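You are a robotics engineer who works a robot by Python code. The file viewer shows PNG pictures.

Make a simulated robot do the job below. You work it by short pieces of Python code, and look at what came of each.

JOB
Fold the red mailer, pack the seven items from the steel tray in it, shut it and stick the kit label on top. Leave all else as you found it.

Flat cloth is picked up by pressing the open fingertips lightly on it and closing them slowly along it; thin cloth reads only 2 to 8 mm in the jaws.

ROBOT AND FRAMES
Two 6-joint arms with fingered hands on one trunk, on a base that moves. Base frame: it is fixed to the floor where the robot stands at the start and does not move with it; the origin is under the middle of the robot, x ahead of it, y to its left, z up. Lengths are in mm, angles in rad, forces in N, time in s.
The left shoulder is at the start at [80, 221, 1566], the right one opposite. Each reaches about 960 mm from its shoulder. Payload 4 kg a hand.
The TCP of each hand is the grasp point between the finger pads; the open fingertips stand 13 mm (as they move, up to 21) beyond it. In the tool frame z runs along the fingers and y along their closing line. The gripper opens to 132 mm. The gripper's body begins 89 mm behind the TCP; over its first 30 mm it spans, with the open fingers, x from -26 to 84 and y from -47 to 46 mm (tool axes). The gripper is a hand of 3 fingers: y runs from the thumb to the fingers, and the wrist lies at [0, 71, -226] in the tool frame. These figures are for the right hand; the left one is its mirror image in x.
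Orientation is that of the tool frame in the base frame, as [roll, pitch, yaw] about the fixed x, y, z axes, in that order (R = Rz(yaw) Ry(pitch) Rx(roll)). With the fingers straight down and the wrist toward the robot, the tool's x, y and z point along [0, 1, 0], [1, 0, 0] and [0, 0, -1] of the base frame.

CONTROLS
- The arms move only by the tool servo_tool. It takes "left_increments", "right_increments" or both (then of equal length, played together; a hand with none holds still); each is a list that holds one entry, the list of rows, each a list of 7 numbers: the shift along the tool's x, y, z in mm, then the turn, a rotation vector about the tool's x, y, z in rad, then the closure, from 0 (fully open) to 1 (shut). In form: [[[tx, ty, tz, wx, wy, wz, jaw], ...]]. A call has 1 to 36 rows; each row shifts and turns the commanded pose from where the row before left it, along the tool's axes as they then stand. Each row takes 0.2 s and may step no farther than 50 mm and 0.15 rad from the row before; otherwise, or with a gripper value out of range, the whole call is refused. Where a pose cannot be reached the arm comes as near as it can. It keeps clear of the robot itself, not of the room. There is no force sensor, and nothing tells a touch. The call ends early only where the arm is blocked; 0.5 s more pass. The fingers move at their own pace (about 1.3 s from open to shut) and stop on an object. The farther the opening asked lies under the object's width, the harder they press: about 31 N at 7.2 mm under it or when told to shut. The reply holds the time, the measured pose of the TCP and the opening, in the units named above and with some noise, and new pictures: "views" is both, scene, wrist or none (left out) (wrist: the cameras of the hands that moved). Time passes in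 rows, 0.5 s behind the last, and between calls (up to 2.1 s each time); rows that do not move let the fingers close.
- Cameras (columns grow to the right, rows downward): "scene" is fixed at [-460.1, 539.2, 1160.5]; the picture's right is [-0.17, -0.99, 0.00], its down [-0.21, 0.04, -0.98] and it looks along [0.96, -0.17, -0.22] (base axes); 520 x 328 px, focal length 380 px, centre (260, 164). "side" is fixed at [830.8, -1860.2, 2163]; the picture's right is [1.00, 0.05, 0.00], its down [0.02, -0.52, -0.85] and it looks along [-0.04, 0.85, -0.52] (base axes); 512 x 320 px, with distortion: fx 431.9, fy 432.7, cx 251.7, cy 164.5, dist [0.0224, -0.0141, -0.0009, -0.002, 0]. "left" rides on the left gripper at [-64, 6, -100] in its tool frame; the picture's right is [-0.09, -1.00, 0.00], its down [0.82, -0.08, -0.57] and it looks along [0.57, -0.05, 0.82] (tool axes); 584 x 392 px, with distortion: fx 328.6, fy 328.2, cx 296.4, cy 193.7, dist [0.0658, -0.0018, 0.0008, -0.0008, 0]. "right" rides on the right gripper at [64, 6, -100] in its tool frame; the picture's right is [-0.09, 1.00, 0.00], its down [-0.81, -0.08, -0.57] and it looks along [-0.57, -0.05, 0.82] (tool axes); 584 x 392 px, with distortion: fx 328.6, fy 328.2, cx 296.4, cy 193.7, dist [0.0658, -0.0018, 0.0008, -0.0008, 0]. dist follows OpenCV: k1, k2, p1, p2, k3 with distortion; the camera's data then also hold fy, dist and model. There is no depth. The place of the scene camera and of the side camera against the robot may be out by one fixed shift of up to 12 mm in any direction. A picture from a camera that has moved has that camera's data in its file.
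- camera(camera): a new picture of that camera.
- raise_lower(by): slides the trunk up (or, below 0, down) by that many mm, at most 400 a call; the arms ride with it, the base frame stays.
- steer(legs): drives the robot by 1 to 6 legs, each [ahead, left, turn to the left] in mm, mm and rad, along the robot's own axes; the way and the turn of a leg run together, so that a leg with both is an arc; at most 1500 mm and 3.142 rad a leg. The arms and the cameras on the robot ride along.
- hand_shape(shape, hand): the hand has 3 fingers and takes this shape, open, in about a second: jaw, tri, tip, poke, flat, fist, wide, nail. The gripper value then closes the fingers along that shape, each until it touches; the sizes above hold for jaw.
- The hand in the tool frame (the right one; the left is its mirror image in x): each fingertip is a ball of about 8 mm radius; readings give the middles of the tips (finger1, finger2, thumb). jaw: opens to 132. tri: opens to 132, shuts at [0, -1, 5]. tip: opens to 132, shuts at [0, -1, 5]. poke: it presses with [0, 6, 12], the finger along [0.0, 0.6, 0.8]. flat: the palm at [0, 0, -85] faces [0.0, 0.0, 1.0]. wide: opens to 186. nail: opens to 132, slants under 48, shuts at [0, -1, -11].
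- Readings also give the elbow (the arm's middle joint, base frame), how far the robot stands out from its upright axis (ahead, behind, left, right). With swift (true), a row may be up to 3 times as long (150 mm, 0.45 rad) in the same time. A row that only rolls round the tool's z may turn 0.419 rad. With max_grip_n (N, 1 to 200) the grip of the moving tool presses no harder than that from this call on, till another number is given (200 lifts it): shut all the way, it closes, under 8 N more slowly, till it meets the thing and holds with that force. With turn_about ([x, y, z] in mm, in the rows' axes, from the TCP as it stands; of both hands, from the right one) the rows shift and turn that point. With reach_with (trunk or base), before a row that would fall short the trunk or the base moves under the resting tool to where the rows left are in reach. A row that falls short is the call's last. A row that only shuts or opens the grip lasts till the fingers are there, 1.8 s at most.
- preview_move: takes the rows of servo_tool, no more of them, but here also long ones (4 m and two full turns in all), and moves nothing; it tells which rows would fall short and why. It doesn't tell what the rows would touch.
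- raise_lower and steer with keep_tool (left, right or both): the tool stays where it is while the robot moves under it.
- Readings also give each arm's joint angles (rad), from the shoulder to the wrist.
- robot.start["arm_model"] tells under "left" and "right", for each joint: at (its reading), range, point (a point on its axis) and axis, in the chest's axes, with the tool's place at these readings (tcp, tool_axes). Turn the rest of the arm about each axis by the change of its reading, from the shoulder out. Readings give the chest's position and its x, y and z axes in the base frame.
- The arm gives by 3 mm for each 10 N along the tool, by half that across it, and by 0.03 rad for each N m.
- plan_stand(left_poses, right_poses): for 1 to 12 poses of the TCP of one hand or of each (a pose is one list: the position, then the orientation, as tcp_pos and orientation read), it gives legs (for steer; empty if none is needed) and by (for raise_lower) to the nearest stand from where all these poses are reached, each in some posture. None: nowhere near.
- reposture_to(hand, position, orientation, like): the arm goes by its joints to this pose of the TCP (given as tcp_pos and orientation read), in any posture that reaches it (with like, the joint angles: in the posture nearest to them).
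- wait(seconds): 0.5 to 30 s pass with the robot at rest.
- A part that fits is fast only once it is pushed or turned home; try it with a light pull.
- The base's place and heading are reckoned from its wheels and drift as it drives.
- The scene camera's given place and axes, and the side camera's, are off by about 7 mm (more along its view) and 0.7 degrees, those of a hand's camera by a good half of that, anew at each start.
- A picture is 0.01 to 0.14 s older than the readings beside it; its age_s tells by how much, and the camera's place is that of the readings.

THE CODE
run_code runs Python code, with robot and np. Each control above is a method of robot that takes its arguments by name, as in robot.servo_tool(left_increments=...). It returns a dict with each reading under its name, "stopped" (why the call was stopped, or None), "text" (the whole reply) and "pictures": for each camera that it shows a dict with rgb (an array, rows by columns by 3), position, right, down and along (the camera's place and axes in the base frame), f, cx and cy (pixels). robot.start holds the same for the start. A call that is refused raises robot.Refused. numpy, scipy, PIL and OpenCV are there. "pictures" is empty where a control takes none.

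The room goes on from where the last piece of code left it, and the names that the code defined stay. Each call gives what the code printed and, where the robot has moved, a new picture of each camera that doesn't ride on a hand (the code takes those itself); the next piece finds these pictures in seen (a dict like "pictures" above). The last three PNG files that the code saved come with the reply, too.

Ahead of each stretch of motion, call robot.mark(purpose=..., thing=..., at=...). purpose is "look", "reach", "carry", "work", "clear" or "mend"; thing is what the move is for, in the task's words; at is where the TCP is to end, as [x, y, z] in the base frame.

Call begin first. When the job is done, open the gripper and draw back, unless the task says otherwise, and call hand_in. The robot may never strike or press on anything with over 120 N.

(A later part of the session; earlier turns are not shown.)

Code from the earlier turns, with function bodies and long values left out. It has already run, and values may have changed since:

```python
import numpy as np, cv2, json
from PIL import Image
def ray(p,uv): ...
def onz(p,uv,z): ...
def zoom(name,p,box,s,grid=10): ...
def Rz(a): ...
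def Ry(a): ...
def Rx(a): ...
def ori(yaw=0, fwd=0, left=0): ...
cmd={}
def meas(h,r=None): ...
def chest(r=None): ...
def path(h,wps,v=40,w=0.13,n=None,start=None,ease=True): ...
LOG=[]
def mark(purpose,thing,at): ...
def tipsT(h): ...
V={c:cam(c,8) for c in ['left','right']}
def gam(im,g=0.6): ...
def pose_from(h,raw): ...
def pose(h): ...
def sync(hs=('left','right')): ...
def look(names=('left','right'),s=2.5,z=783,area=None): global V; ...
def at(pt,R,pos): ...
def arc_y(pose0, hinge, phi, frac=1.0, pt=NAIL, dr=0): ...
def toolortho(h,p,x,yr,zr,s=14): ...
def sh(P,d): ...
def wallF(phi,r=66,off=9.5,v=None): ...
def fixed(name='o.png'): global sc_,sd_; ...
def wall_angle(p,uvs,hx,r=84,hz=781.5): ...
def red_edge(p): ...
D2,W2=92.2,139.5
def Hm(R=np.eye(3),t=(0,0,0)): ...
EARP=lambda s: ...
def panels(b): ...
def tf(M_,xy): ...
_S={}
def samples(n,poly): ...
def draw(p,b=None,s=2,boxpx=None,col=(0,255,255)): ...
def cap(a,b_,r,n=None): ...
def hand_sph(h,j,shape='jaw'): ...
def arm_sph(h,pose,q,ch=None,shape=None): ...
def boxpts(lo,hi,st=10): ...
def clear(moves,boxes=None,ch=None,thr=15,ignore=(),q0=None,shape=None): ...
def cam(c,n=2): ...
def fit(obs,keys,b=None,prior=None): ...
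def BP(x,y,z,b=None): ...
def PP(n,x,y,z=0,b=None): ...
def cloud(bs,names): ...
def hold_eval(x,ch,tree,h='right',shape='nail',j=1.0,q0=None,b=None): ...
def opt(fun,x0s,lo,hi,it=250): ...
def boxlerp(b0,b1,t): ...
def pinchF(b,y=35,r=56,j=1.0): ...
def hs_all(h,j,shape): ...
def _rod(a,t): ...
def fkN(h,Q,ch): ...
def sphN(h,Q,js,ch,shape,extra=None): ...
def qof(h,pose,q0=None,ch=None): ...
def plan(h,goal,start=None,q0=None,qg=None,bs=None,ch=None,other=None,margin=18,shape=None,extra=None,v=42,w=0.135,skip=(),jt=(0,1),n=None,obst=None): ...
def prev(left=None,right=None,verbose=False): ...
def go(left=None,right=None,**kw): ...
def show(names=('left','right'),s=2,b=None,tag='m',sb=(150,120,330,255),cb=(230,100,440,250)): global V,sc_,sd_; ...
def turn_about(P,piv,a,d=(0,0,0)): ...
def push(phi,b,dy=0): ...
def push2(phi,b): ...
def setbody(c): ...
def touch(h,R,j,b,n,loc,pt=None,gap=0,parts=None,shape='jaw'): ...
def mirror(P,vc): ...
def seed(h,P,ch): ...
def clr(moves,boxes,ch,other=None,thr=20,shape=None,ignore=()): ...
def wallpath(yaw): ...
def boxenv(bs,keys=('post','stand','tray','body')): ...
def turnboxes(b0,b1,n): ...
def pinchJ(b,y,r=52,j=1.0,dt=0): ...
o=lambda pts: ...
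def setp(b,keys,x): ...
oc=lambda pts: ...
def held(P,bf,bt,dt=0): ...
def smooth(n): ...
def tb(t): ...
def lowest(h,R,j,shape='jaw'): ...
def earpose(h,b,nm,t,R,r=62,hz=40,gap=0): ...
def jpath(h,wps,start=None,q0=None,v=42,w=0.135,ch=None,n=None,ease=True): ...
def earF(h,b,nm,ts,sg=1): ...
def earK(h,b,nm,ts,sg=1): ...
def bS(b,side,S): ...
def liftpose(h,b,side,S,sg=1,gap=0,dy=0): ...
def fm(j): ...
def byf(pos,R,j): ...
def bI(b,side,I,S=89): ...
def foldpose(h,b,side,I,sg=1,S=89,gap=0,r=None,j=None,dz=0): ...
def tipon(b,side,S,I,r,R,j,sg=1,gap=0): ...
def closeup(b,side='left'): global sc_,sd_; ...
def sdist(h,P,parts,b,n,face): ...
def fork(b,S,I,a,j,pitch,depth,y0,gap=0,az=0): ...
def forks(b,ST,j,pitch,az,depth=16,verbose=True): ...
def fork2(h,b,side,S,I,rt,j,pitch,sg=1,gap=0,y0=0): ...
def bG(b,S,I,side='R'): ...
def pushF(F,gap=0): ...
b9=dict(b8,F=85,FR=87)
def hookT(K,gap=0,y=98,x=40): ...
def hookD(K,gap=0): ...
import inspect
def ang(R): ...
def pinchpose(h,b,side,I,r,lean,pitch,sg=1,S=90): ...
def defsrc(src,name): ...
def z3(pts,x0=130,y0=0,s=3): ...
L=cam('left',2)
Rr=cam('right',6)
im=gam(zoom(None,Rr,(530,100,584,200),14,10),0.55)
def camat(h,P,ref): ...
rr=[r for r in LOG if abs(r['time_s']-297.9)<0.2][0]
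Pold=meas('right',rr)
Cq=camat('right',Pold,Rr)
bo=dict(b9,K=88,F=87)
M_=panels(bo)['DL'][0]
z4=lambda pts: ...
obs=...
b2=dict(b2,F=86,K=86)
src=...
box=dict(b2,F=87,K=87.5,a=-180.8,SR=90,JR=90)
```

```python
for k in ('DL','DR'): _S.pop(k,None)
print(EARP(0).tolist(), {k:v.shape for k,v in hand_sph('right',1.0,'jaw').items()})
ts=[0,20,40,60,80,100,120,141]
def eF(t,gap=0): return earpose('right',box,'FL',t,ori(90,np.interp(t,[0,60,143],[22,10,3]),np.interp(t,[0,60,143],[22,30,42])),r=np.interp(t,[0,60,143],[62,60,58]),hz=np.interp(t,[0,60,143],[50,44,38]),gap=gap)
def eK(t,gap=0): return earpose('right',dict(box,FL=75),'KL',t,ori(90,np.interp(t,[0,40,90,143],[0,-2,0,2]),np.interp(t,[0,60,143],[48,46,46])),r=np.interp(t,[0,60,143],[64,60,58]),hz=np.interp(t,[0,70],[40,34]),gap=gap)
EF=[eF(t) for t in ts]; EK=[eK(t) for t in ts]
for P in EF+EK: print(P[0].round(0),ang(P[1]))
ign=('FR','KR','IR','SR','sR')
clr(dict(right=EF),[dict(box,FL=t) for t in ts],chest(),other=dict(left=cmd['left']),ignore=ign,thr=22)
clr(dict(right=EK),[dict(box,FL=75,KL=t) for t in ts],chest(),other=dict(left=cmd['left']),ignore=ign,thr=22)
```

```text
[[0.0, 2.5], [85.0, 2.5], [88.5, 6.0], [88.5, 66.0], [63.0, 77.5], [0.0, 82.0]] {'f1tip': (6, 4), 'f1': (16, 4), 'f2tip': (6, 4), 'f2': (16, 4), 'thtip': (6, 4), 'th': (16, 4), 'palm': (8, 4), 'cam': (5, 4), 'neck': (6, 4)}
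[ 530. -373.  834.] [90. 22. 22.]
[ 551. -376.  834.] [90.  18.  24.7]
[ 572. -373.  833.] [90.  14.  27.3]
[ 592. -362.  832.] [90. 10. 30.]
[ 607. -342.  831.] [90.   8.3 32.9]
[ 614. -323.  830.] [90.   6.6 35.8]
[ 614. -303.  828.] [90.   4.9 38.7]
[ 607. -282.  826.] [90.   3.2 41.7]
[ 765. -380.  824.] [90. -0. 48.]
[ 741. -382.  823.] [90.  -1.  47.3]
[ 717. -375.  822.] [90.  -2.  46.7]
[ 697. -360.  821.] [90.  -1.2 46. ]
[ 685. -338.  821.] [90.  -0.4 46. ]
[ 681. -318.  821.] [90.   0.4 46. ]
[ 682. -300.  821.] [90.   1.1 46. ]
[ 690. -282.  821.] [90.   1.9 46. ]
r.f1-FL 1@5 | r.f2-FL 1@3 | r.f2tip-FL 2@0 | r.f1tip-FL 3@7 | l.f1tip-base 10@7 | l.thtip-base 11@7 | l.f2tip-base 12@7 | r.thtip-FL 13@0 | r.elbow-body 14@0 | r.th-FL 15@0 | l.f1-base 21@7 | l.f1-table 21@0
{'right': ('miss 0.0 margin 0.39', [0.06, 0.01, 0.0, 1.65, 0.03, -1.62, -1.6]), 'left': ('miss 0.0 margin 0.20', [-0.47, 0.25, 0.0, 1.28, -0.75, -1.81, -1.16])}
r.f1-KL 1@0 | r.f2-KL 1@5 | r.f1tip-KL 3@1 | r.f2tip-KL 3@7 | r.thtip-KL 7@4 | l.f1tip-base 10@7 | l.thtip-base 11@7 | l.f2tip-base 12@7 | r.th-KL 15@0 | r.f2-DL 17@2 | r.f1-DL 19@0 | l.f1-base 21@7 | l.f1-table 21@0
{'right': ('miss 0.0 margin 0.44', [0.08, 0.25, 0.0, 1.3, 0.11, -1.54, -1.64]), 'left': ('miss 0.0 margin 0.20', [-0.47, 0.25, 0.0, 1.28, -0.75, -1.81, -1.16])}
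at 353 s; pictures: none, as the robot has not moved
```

```python
ts=[0,20,40,60,80,100,120,138]
EF=[eF(t) for t in ts]; EK=[eK(t) for t in ts]
p=cmd['right'][0]
A1=path('right',[(p+[-2,-10,40],None,1.0),(np.array([610,-295,890.]),ori(90,12,24),1.0),(np.array([545,-355,896.]),ori(90,22,22),1.0),(np.array([516,-372,862.]),EF[0][1],1.0),tuple(eF(0,6))])
A2=path('right',[(np.array([622,-335,828.]),ori(90,5,42),1.0),(np.array([660,-395,826.]),ori(90,3,44),1.0),(np.array([718,-430,824.]),ori(90,0,45),1.0),(np.array([762,-424,824.]),ori(90,0,46),1.0),(np.array([772,-398,824.]),ori(90,0,48),1.0),tuple(eK(0,3))],start=EF[-1])
print(len(A1),len(A2))
clr(dict(right=A1),[box],chest(),other=dict(left=cmd['left']),ignore=ign,thr=25)
clr(dict(right=A2),[dict(box,FL=138),dict(box,FL=110),dict(box,FL=75)],chest(),other=dict(left=cmd['left']),ignore=ign,thr=25)
bE=dict(box,FL=75,KL=75)
print('ear tips',PP('FL',88.5,-30,0,bE).round(1),PP('KL',88.5,30,0,bE).round(1),panels(bE)['FL'][1][2])
# left hand holding ears
RL=Rz(-0.8)@ori(-90,4,-2)
for vf,z,t in [(-352,800,75),(-300,789,97)]:
    P=byf(np.array([648,vf,z]),RL,0.0); print(P[0].round(0))
    clr(dict(left=[P]),[dict(box,FL=t,KL=t)],chest(),other=dict(right=[np.array([630,-445,793.]),ori(100,20,35),1.0]),thr=30)
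Ls=[0,12,25,40,55,70]
LQ=[liftpose('right',dict(box,FL=97,KL=97),'L',S,sg=-1) for S in Ls]
for P_ in LQ: print(P_[0].round(0),ang(P_[1]))
clr(dict(right=LQ),[dict(box,FL=97,KL=97,SL=S) for S in Ls],chest(),other=dict(left=P),thr=30)
```

```text
9 9
r.f2tip-FL 7@8 | l.f1tip-base 10@8 | r.f2-FL 10@8 | l.thtip-base 11@8 | l.f2tip-base 12@8 | r.elbow-body 12@7 | r.thtip-base 14@0 | r.f1tip-base 15@0 | r.f2tip-base 15@0 | r.thtip-FL 18@8 | r.th-base 19@0 | r.th-table 20@0 | l.f1-base 21@8 | l.f1-table 21@0 | r.f1tip-FL 21@5 | r.th-FL 21@8 | l.cam-F 22@0 | l.f2-base 23@8 | l.f2-table 23@0
{'right': ('miss 0.0 margin 0.23', [0.13, -0.41, 0.0, 2.06, -0.3, -1.31, -1.48]), 'left': ('miss 0.0 margin 0.20', [-0.47, 0.25, 0.0, 1.28, -0.75, -1.81, -1.16])}
r.f1-KL 4@8 | r.f1tip-KL 7@8 | r.fore-post 7@4 | l.f1tip-base 10@8 | l.thtip-base 11@8 | l.f2tip-base 12@8 | r.f1-FL 15@0 | r.wrist-post 15@2 | r.f2-KL 17@5 | r.f1tip-FL 18@0 | r.th-KL 18@8 | r.f2tip-KL 19@5 | r.f1-DL 20@8 | r.thtip-KL 20@8 | l.f1-base 21@8 | l.f1-table 21@0 | l.cam-F 22@0 | r.f2-FL 22@2 | l.f2-base 23@8 | l.f2-table 23@0 | r.f2tip-FL 24@2
{'right': ('miss 0.0 margin 0.40', [0.25, 0.64, 0.0, 0.69, 0.14, -1.36, -1.86]), 'left': ('miss 0.0 margin 0.20', [-0.47, 0.25, 0.0, 1.28, -0.75, -1.81, -1.16])}
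ear tips [ 638.7 -333.3  815.7] [ 655.2 -333.5  815. ] [88.5 -6. ]
[ 649. -277.  802.]
r.wrist-post -27@0 | r.palm-post -24@0 | r.fore-post -12@0 | r.neck-post -10@0 | l.f1-FL -2@0 | r.f1tip-IL -2@0 | l.f2-KL 0@0 | r.thtip-IL 1@0 | r.th-IL 2@0 | r.th-table 2@0 | l.thtip-base 5@0 | r.f2tip-IL 6@0 | l.f2tip-KL 9@0 | r.th-post 9@0 | l.f1tip-FL 10@0 | l.f1tip-SL 10@0 | l.f2-FL 10@0 | l.f2tip-SL 11@0 | l.f1-KL 15@0 | r.f1-IL 15@0 | r.f1-table 15@0 | l.f1tip-KL 18@0 | l.f2tip-FL 18@0 | r.cam-post 18@0 | l.cam-F 24@0 | r.f2-IL 24@0 | r.f2-table 24@0 | l.th-base 25@0 | l.th-table 26@0 | l.f1-SL 29@0
{'left': ('miss 0.0 margin 0.36', [-0.79, 0.8, 0.0, 0.4, -0.49, -1.65, -0.69]), 'right': ('miss 0.0 margin 0.85', [0.43, -0.04, 0.0, 1.59, 0.04, -1.15, -1.94])}
[ 649. -225.  791.]
r.wrist-post -27@0 | r.palm-post -24@0 | r.fore-post -12@0 | r.neck-post -10@0 | l.f2-KL -9@0 | l.f1tip-FL -8@0 | l.f2tip-KL -7@0 | l.f1-FL -6@0 | l.thtip-base -5@0 | r.f1tip-IL -2@0 | l.f1tip-base -1@0 | l.f2tip-base 0@0 | r.thtip-IL 1@0 | r.th-IL 2@0 | r.th-table 2@0 | l.f2-FL 5@0 | r.f2tip-IL 6@0 | l.f1tip-SL 7@0 | l.f1tip-KL 8@0 | l.f1-KL 8@0 | l.f2tip-FL 8@0 | l.f2tip-SL 8@0 | r.th-post 9@0 | l.th-base 14@0 | l.cam-F 14@0 | l.th-table 15@0 | r.f1-IL 15@0 | r.f1-table 15@0 | l.f1-base 18@0 | r.cam-post 18@0 | l.f1-table 19@0 | l.f2-base 20@0 | l.f2-table 21@0 | l.f1-SL 22@0 | l.f2-SL 23@0 | r.f2-IL 24@0 | r.f2-table 24@0
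{'left': ('miss 0.0 margin 0.26', [-0.73, 0.59, 0.0, 0.75, -0.53, -1.75, -0.82]), 'right': ('miss 0.0 margin 0.85', [0.43, -0.04, 0.0, 1.59, 0.04, -1.15, -1.94])}
[ 579. -405.  829.] [156.  70.  -0.]
[ 585. -417.  830.] [150.   67.6   0.9]
[ 585. -436.  828.] [134.9  64.8   1.9]
[ 581. -448.  827.] [117.5  61.2   3. ]
[ 573. -443.  826.] [100.1  57.7   3.9]
[ 572. -425.  832.] [92.  52.6  4.9]
r.elbow-body -11@4 | l.f2-KL -9@0 | l.f1tip-FL -8@0 | l.f2tip-KL -7@0 | l.f1-FL -6@5 | l.thtip-base -5@0 | l.f1tip-base -1@5 | l.f2tip-base 0@0 | r.f2tip-SL 1@0 | r.f2-SL 1@4 | r.f2-sL 1@5 | r.f2-IL 1@5 | r.th-post 2@4 | r.f2tip-sL 3@5 | r.f1tip-bar 4@0 | r.f2tip-IL 4@5 | r.thtip-post 4@4 | l.f2-FL 5@0 | l.f1tip-SL 7@0 | r.f1-SL 7@5 | l.f1tip-KL 8@5 | l.f1-KL 8@0 | l.f2tip-FL 8@0 | l.f2tip-SL 8@5 | r.f1tip-SL 9@5 | r.f1-bar 10@0 | r.f1tip-sL 13@0 | r.f2tip-bar 13@0 | l.f1-SL 14@5 | l.f2-SL 14@5 | l.th-base 14@0 | l.cam-F 14@0 | r.f1-sL 14@5 | l.th-table 15@5 | r.f1tip-IL 17@0 | l.f1-base 18@0 | r.f1-IL 18@0 | l.f1-table 19@0 | r.f2-bar 19@0 | l.f2-base 20@0 | r.thtip-IL 20@2 | l.f2-table 21@5 | r.upper-body 23@4 | r.th-IL 25@2 | r.fore-body 26@4
{'right': ('miss 279.7 margin 0.00', [0.23, -0.56, 0.0, 1.88, 2.16, 0.57, -3.0]), 'left': ('miss 0.0 margin 0.26', [-0.73, 0.59, 0.0, 0.75, -0.53, -1.75, -0.82])}
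at 353 s; pictures: none, as the robot has not moved
```

```python
bS2=dict(box); bS2['c']=box['c']+[0,100,0]
pl,Rl,_=cmd['left']; ml=meas('left')[0]
RLp=Rx(-4)@Rl
LW=[(np.array([pl[0],pl[1],808.5]),Rx(-2)@Rl,1.0),(np.array([pl[0],pl[1]+100,808.5]),RLp,1.0),(np.array([pl[0],pl[1]+100,803.5]),RLp,1.0)]
QL=[[np.array([pl[0],pl[1],806.]),Rx(-1)@Rl,1.0],list(LW[0])]+path('left',[LW[1]],v=26,start=list(LW[0]))+[list(LW[2])]
p=cmd['right'][0]
boxo=box; box=bS2
EF=[eF(t) for t in ts]; EK=[eK(t) for t in ts]
QR=path('right',[(p+[-2,-2,45],None,1.0),(np.array([615,-245,893.]),ori(90,12,24),1.0),(np.array([548,-266,900.]),ori(90,22,22),1.0),(np.array([510,-272,872.]),EF[0][1],1.0)],n=len(QL))
bs=[dict(box,c=boxo['c']+[0,P[0][1]-pl[1],0]) for P in QL]
print(len(QL)); clr(dict(left=QL,right=QR),bs,chest(),ignore=ign,thr=25); boxenv(bs[-1:])
bE=dict(box,FL=97,KL=97)
LQ=[liftpose('right',bE,'L',S,sg=-1) for S in Ls]
RL=Rz(-0.8)@ori(-90,4,-2); P=byf(np.array([648,-200,792]),RL,0.0)
for P_ in LQ: print(P_[0].round(0),ang(P_[1]))
clr(dict(right=LQ),[dict(bE,SL=S) for S in Ls],chest(),other=dict(left=P),thr=25,ignore=('FL','KL'))
print(prev(left=QL,right=QR))
```

```text
8
l.f1tip-base 10@7 | l.thtip-base 11@7 | l.f2tip-base 12@7 | r.f1tip-base 13@0 | r.f2tip-base 13@0 | r.thtip-base 13@0 | r.th-base 17@0 | r.th-table 18@0 | l.f1-base 22@7 | l.f1-table 23@7 | l.cam-F 23@7 | r.f2tip-FL 23@7 | l.f2-base 24@7 | l.th-table 24@7
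{'left': ('miss 0.0 margin 0.20', [-0.23, 0.14, 0.0, 1.45, -0.72, -1.67, -1.36]), 'right': ('miss 0.0 margin 0.21', [-0.32, -0.42, 0.0, 2.17, -0.41, -1.57, -1.09])}
{'post': (146, 'IL', 0), 'stand': (229, 'base', 0), 'tray': (125, 'SR', 0), 'body': (412, 'F', 0)}
[ 579. -305.  829.] [156.  70.  -0.]
[ 585. -317.  830.] [150.   67.6   0.9]
[ 585. -336.  828.] [134.9  64.8   1.9]
[ 581. -348.  827.] [117.5  61.2   3. ]
[ 573. -343.  826.] [100.1  57.7   3.9]
[ 572. -325.  832.] [92.  52.6  4.9]
l.thtip-base -2@5 | r.f2tip-SL 1@0 | r.f2-SL 1@4 | r.f2-sL 1@5 | r.f2-IL 1@5 | l.f1tip-base 2@5 | l.f2tip-base 3@0 | r.f2tip-sL 3@5 | r.f1tip-bar 4@0 | r.f2tip-IL 4@5 | r.f1-SL 7@5 | l.f1tip-SL 8@5 | l.f2tip-SL 9@5 | r.f1tip-SL 9@5 | r.f1-bar 10@0 | r.f1tip-sL 13@0 | r.f2tip-bar 13@0 | l.f1-SL 14@5 | r.f1-sL 14@5 | l.f2-SL 15@5 | l.th-base 17@0 | l.cam-F 17@5 | r.f1tip-IL 17@0 | l.th-table 18@5 | r.f1-IL 18@0 | r.f2-bar 18@0 | r.thtip-IL 20@2 | l.f1-base 21@0 | l.f1-table 22@0 | l.f2-base 23@0 | l.f2-table 24@5
{'right': ('miss 0.0 margin 0.58', [-0.46, -0.45, 0.0, 1.85, -1.07, -1.18, -0.43]), 'left': ('miss 0.0 margin 0.21', [-0.58, 0.35, 0.0, 1.14, -0.6, -1.8, -1.03])}
True
at 355 s; pictures: scene, side
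```

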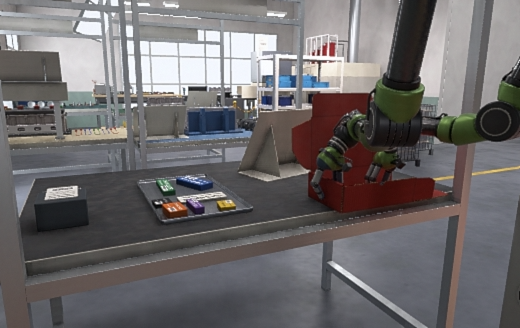

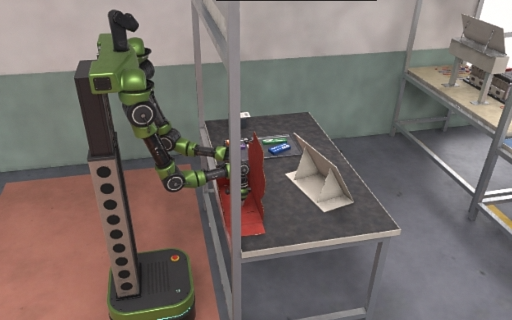

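```python
mark('carry','red mailer',QL[-1][0])
go(left=QL,right=QR,tol=18); print(tipsT('left').round(1))
show(('left','right'),b=box,sb=(150,110,330,245),cb=(200,100,410,250))
```

```text
{"left joints allow a turn about the tool's z of": [1.396, -0.698], "right joints allow a turn about the tool's z of": [0.873, -1.396]}
left [652.2  61.2 807.4] err [-0.1 -1.4  3.9] rot [ 0.  -0.1 -0.3] gap 13.4 q [-0.23  0.12  0.    1.49 -0.72 -1.68 -1.37]
right [ 510.4 -272.2  870.9] err [ 0.4 -0.2 -1.1] rot [ 0.1  0.  -0.1] gap 0.0 q [-0.33 -0.43  0.    2.18 -0.41 -1.57 -1.08]
t 358.4 chest [ 137.1 -136.4 1423.3] stopped None
[[640.7  50.8 803.7]
 [663.9  49.5 805.8]
 [653.4  70.  806.2]]
at 365 s; pictures: scene, side, m1.png, m2.png
```

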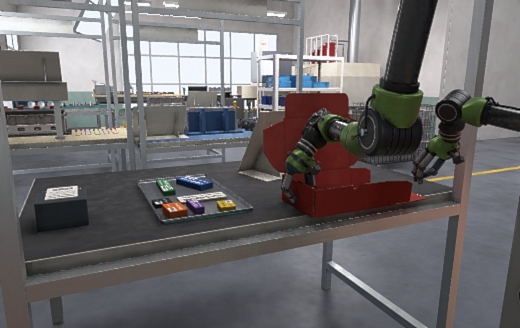

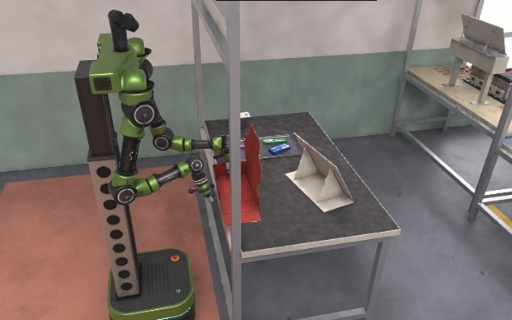

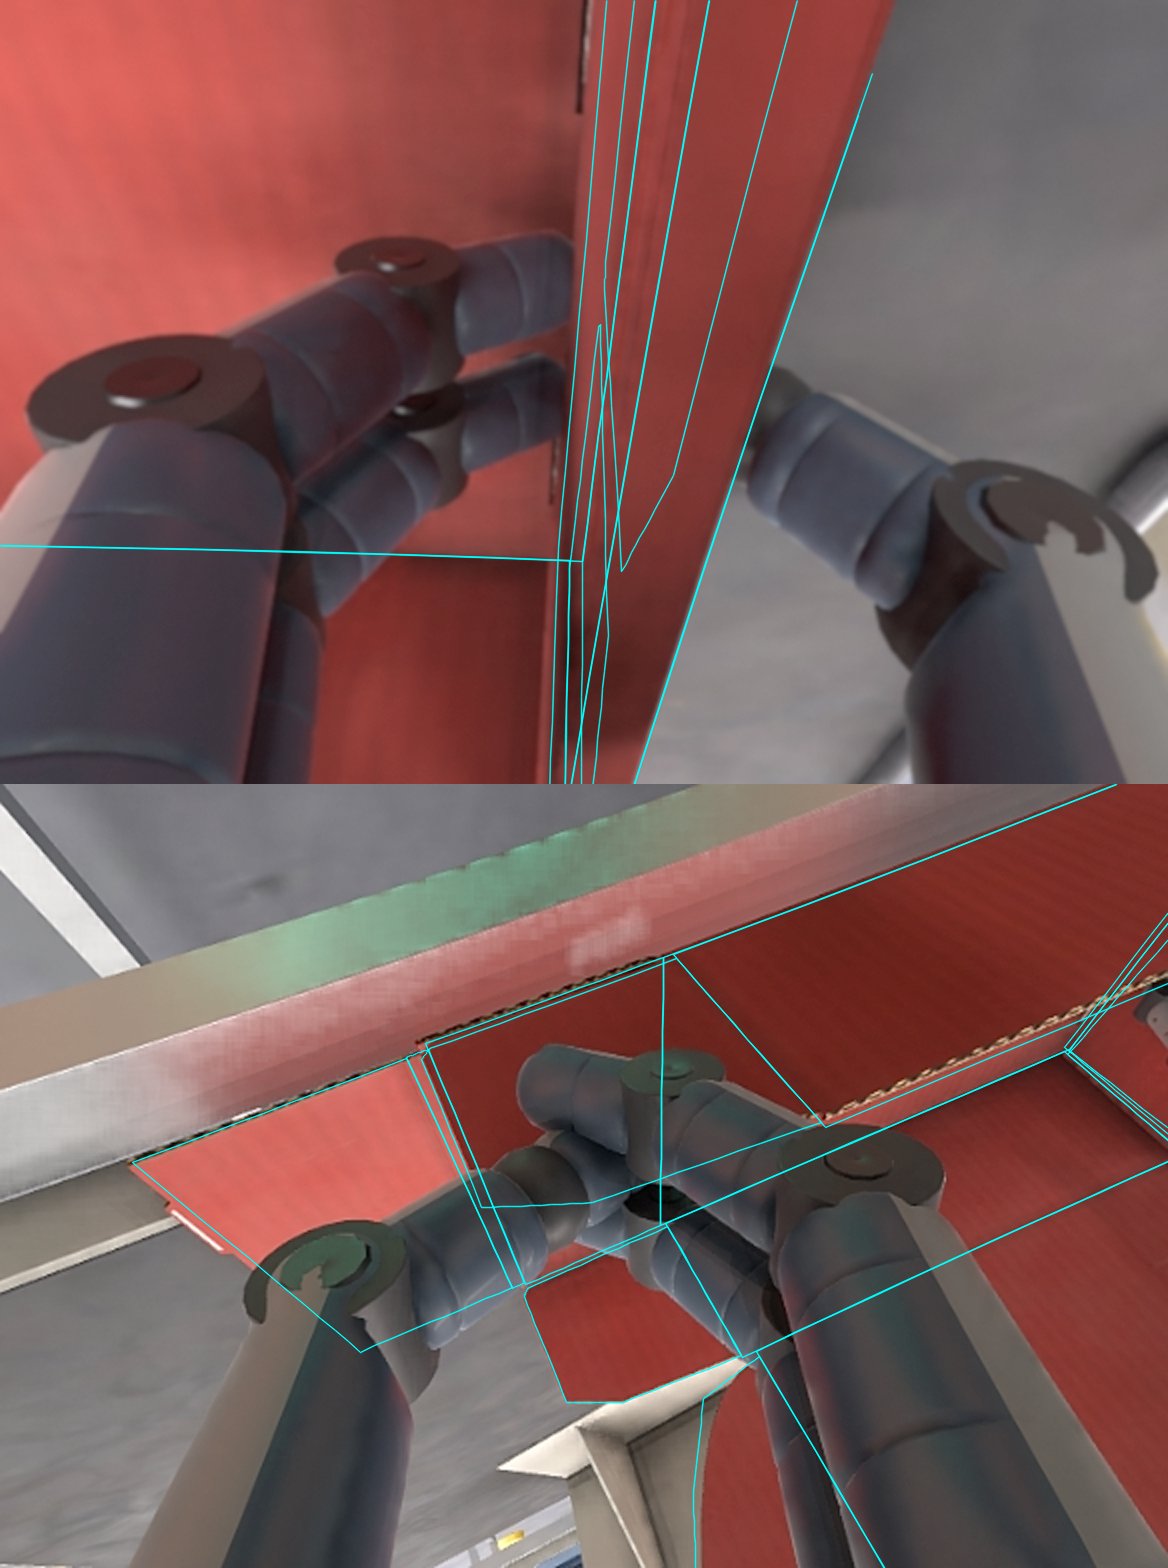

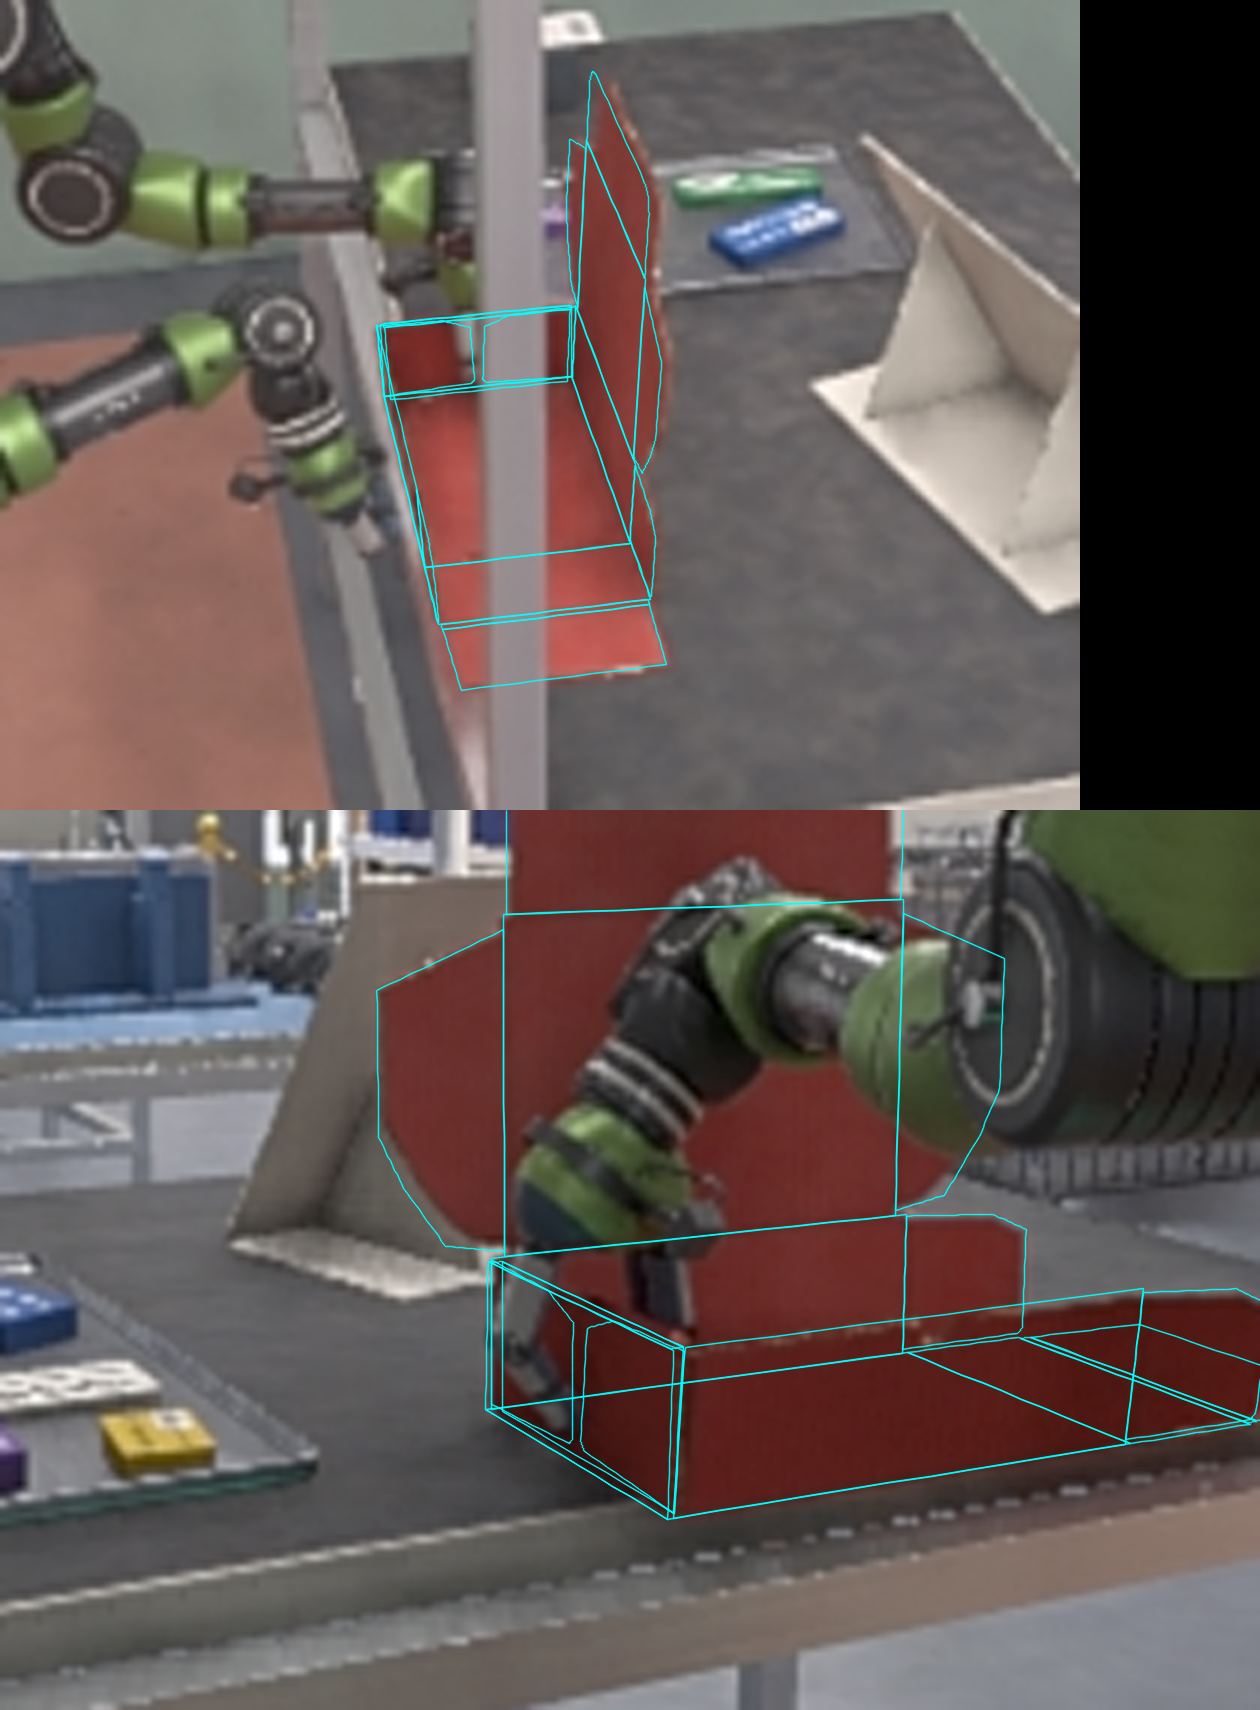

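```python
Rr=V['right']; Image.fromarray(gam(zoom(None,Rr,(55,175,145,255),12,10),0.8)).save('z1.png')
M_=panels(box)['IL'][0]
for px in [(83,211.5),(111,233.5),(87,208),(66,190)]: print(px,((onz(Rr,px,781.8)-M_[:3,3])@M_[:3,:3]).round(1))
```

```text
(83, 211.5) [ 86.  -64.3   0.5]
(111, 233.5) [ 86.  -32.9   0.5]
(87, 208) [ 82.6 -66.1   0.5]
(66, 190) [ 82.2 -86.1   0.5]
at 365 s; pictures: z1.png
```

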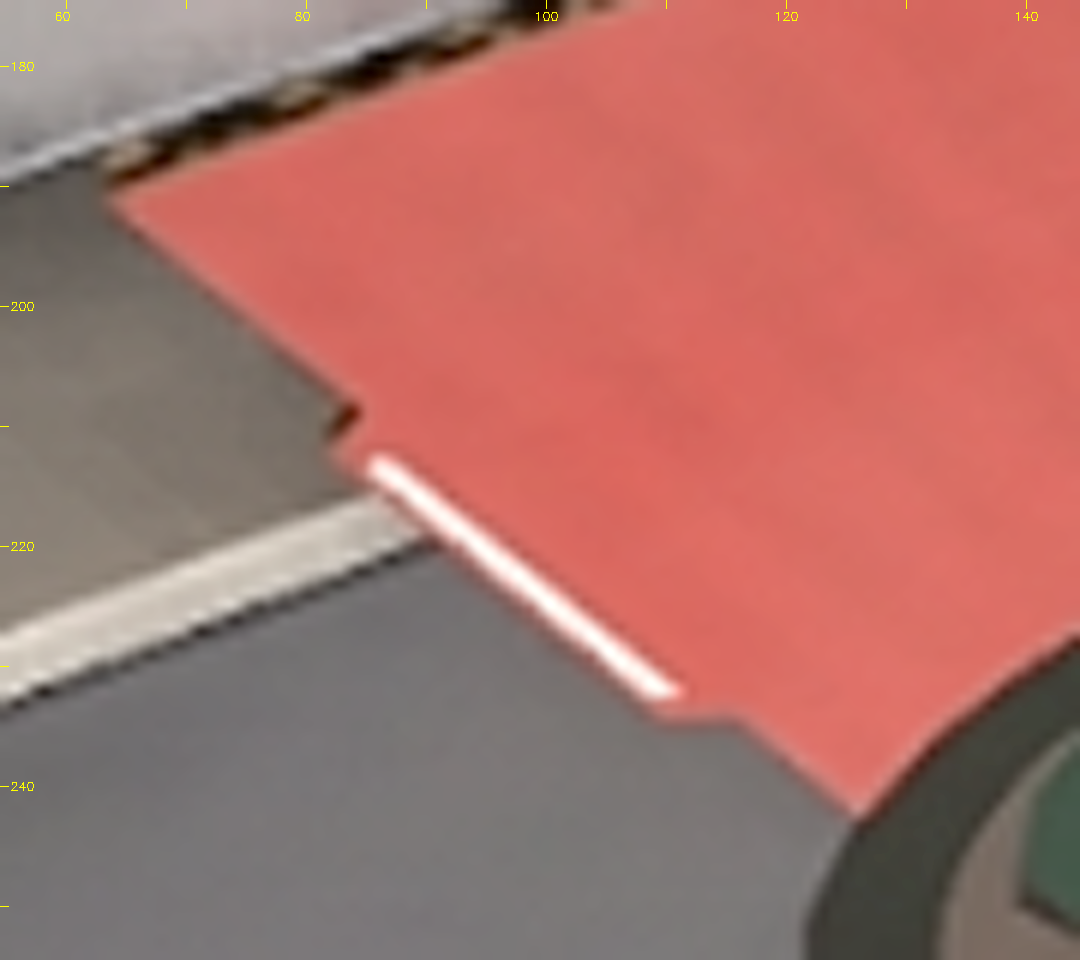

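```python
A1=path('right',[(np.array([515,-273,848.]),EF[0][1],1.0),tuple(eF(0,5))],ease=False)
Q=A1+EF
clr(dict(right=Q),[box]*len(A1)+[dict(box,FL=t) for t in ts],chest(),other=dict(left=cmd['left']),ignore=ign,thr=20)
mark('work','red mailer near right ear',Q[-1][0])
go(right=Q,left=[[cmd['left'][0]+[0,0,-2],cmd['left'][1],1.0]],tol=18)
show(('right',),b=dict(box,FL=138),sb=(150,110,330,245),cb=(200,100,410,250))
```

```text
r.f1-FL 1@7 | r.f2-FL 1@5 | r.f2tip-FL 2@2 | r.f1tip-FL 3@9 | l.f1tip-base 10@9 | l.thtip-base 11@9 | l.f2tip-base 12@9 | r.thtip-FL 13@2 | r.th-FL 15@2
{'right': ('miss 0.0 margin 0.39', [-0.2, 0.02, 0.0, 1.63, 0.01, -1.61, -1.34]), 'left': ('miss 0.0 margin 0.34', [-0.23, 0.13, 0.0, 1.46, -0.72, -1.67, -1.36])}
{"left joints allow a turn about the tool's z of": [1.396, -0.698], "right joints allow a turn about the tool's z of": [0.873, -1.396]}
left [652.4  61.4 807. ] err [ 0.2 -1.2  5.5] rot [ 0.  -0.1 -0.3] gap 13.5 q [-0.23  0.12  0.    1.49 -0.72 -1.67 -1.37]
right [ 608.5 -186.   825.2] err [ 0.1 -1.3 -1. ] rot [ 0.1 -0.2  0.1] gap 0.0 q [-0.2   0.01  0.    1.65  0.01 -1.61 -1.34]
t 368.3 chest [ 137.3 -136.4 1423.2] stopped None
at 373 s; pictures: scene, side, m1.png, m2.png
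```

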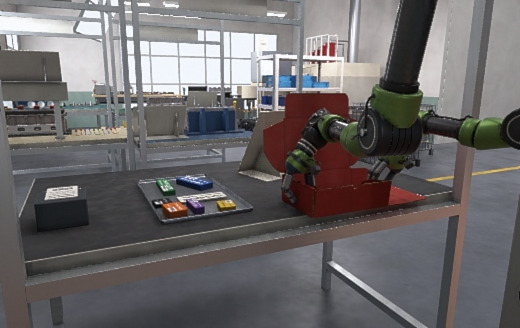

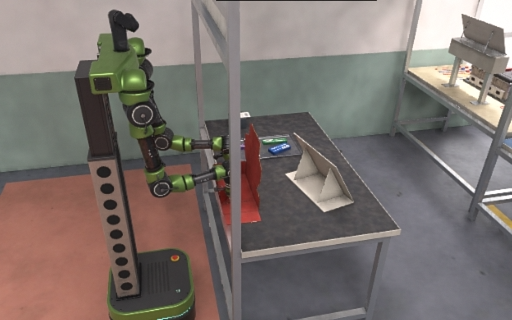

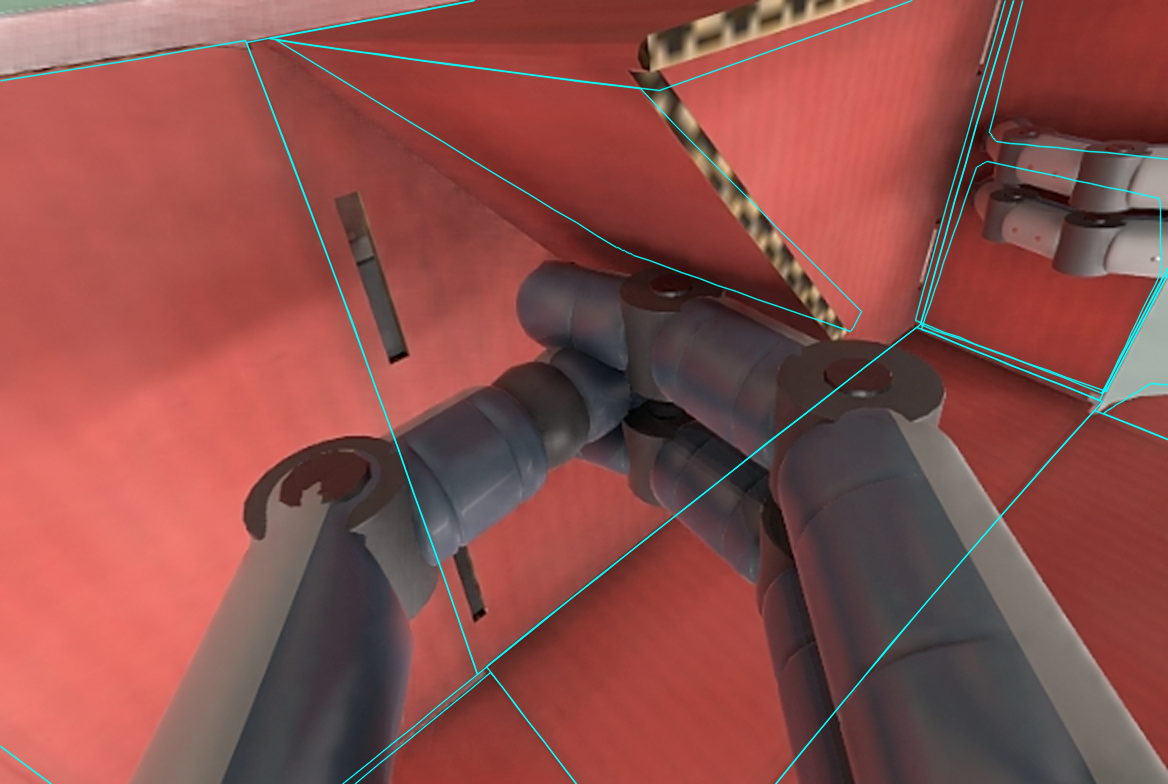

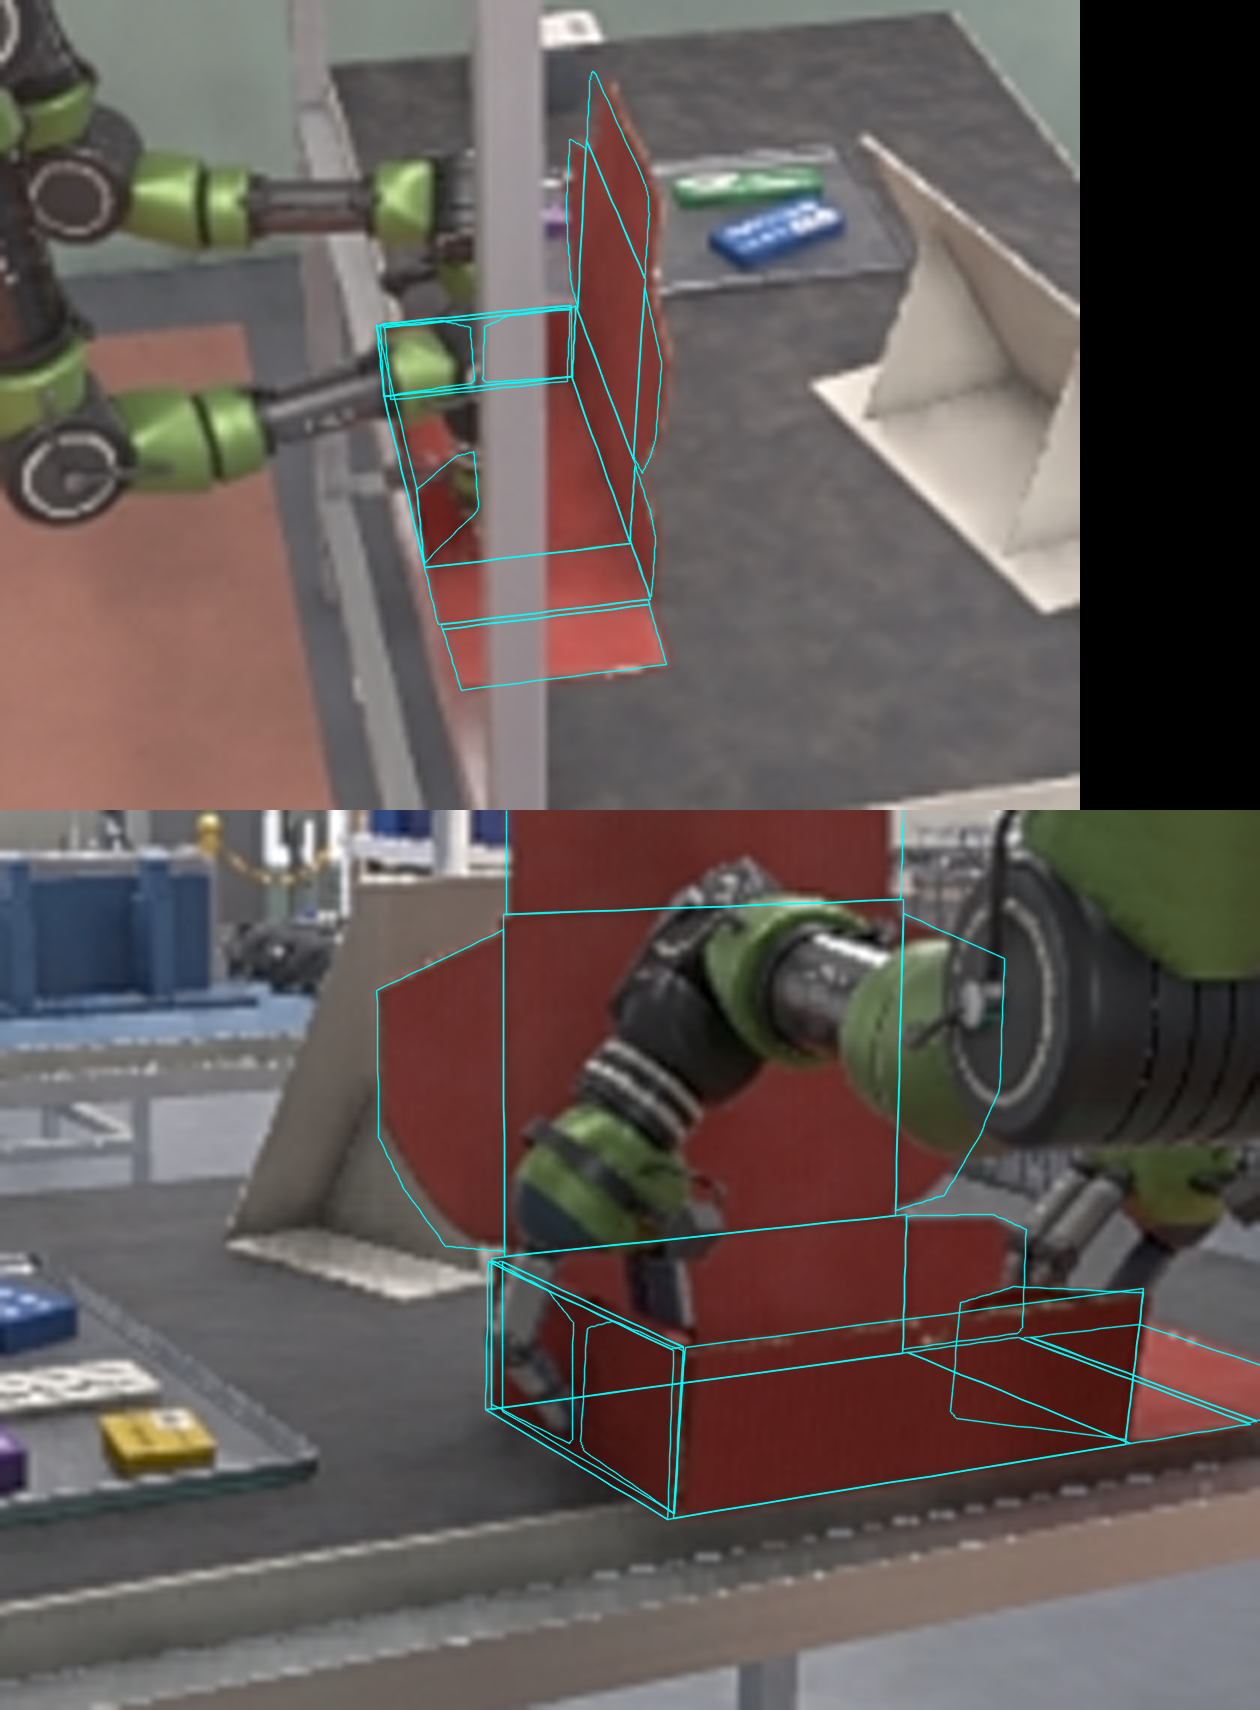

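```python
Rr=V['right']
obs=[(Rr,2,'FL',[(0,-82,0),(63,-77.5,0)],[(650,85),(740,205),(830,325)]),(Rr,2,'F',[(84,-100,0),(84,136,0)],[(660,50),(760,22),(840,2)]),(Rr,2,'FL',[(0,-2.5,-1),(85,-2.5,-1)],[(330,85),(450,180),(550,255)])]
_=fit(obs,['F','FL'],dict(box,FL=135))
sh=np.array([0,100,0])
A2=path('right',[(np.array([622,-335,828.])+sh,ori(90,5,42),1.0),(np.array([660,-395,826.])+sh,ori(90,3,44),1.0),(np.array([718,-430,824.])+sh,ori(90,0,45),1.0),(np.array([762,-424,824.])+sh,ori(90,0,46),1.0),(np.array([772,-398,824.])+sh,ori(90,0,48),1.0),tuple(eK(0,3))],start=eF(143))
EK=[eK(t) for t in [0,20,40,60,80,100,120,134,142]]
Q=[eF(143)]+A2
clr(dict(right=Q[1:]+EK),[dict(box,FL=138),dict(box,FL=110)]+[dict(box,FL=72)]*(len(Q)-3)+[dict(box,FL=72,KL=t) for t in [0,20,40,60,80,100,120,134,142]],chest(),other=dict(left=cmd['left']),ignore=ign,thr=20)
mark('reach','red mailer far right ear',A2[-1][0])
go(right=Q,tol=18)
mark('work','red mailer far right ear',EK[-1][0])
go(right=EK,tol=18)
show(('right',),b=dict(box,FL=72,KL=138),sb=(150,110,330,245),cb=(200,100,410,250))
```

```text
{'F': 85.5, 'FL': 130.7} rms px 1.28
r.f1-KL 1@9 | r.f2-KL 1@14 | r.f1tip-KL 3@10 | r.f2tip-KL 3@17 | r.thtip-KL 7@13 | l.f1tip-base 8@17 | l.thtip-base 9@17 | l.f2tip-base 10@17 | r.f1-FL 11@0 | r.f1tip-FL 13@0 | r.f2-FL 15@2 | r.th-KL 15@9 | r.f2tip-FL 17@2 | r.f2-DL 17@11 | r.thtip-FL 17@2 | r.f1-DL 19@9
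{'right': ('miss 0.0 margin 0.40', [-0.13, 0.26, 0.0, 1.29, 0.1, -1.52, -1.42]), 'left': ('miss 0.0 margin 0.35', [-0.23, 0.13, 0.0, 1.45, -0.72, -1.66, -1.36])}
{"right joints allow a turn about the tool's z of": [0.524, -1.222]}
left [652.5  61.4 806.9] err [ 0.3 -1.2  5.4] rot [ 0.1 -0.2 -0.1] gap 13.5 q [-0.23  0.12  0.    1.49 -0.72 -1.68 -1.37]
right [ 767.4 -281.8  823.7] err [-1.1 -1.9  0.3] rot [ 0.2 -0.1  0.1] gap 0.0 q [ 0.08  0.52  0.    0.89  0.14 -1.42 -1.68]
t 376.9 chest [ 137.7 -136.8 1423.7] stopped None
{"right joints allow a turn about the tool's z of": [4.538, -1.396]}
left [652.5  61.4 806.9] err [ 0.3 -1.2  5.4] rot [ 0.1 -0.2 -0.1] gap 13.5 q [-0.23  0.12  0.    1.49 -0.72 -1.67 -1.37]
right [ 689.2 -182.8  821.5] err [-1.1 -1.8  0.5] rot [-0.1 -0.1  0.3] gap 0.0 q [-0.13  0.24  0.    1.32  0.1  -1.52 -1.42]
t 380.1 chest [ 137.2 -136.7 1423.6] stopped None
at 385 s; pictures: scene, side, m1.png, m2.png
```

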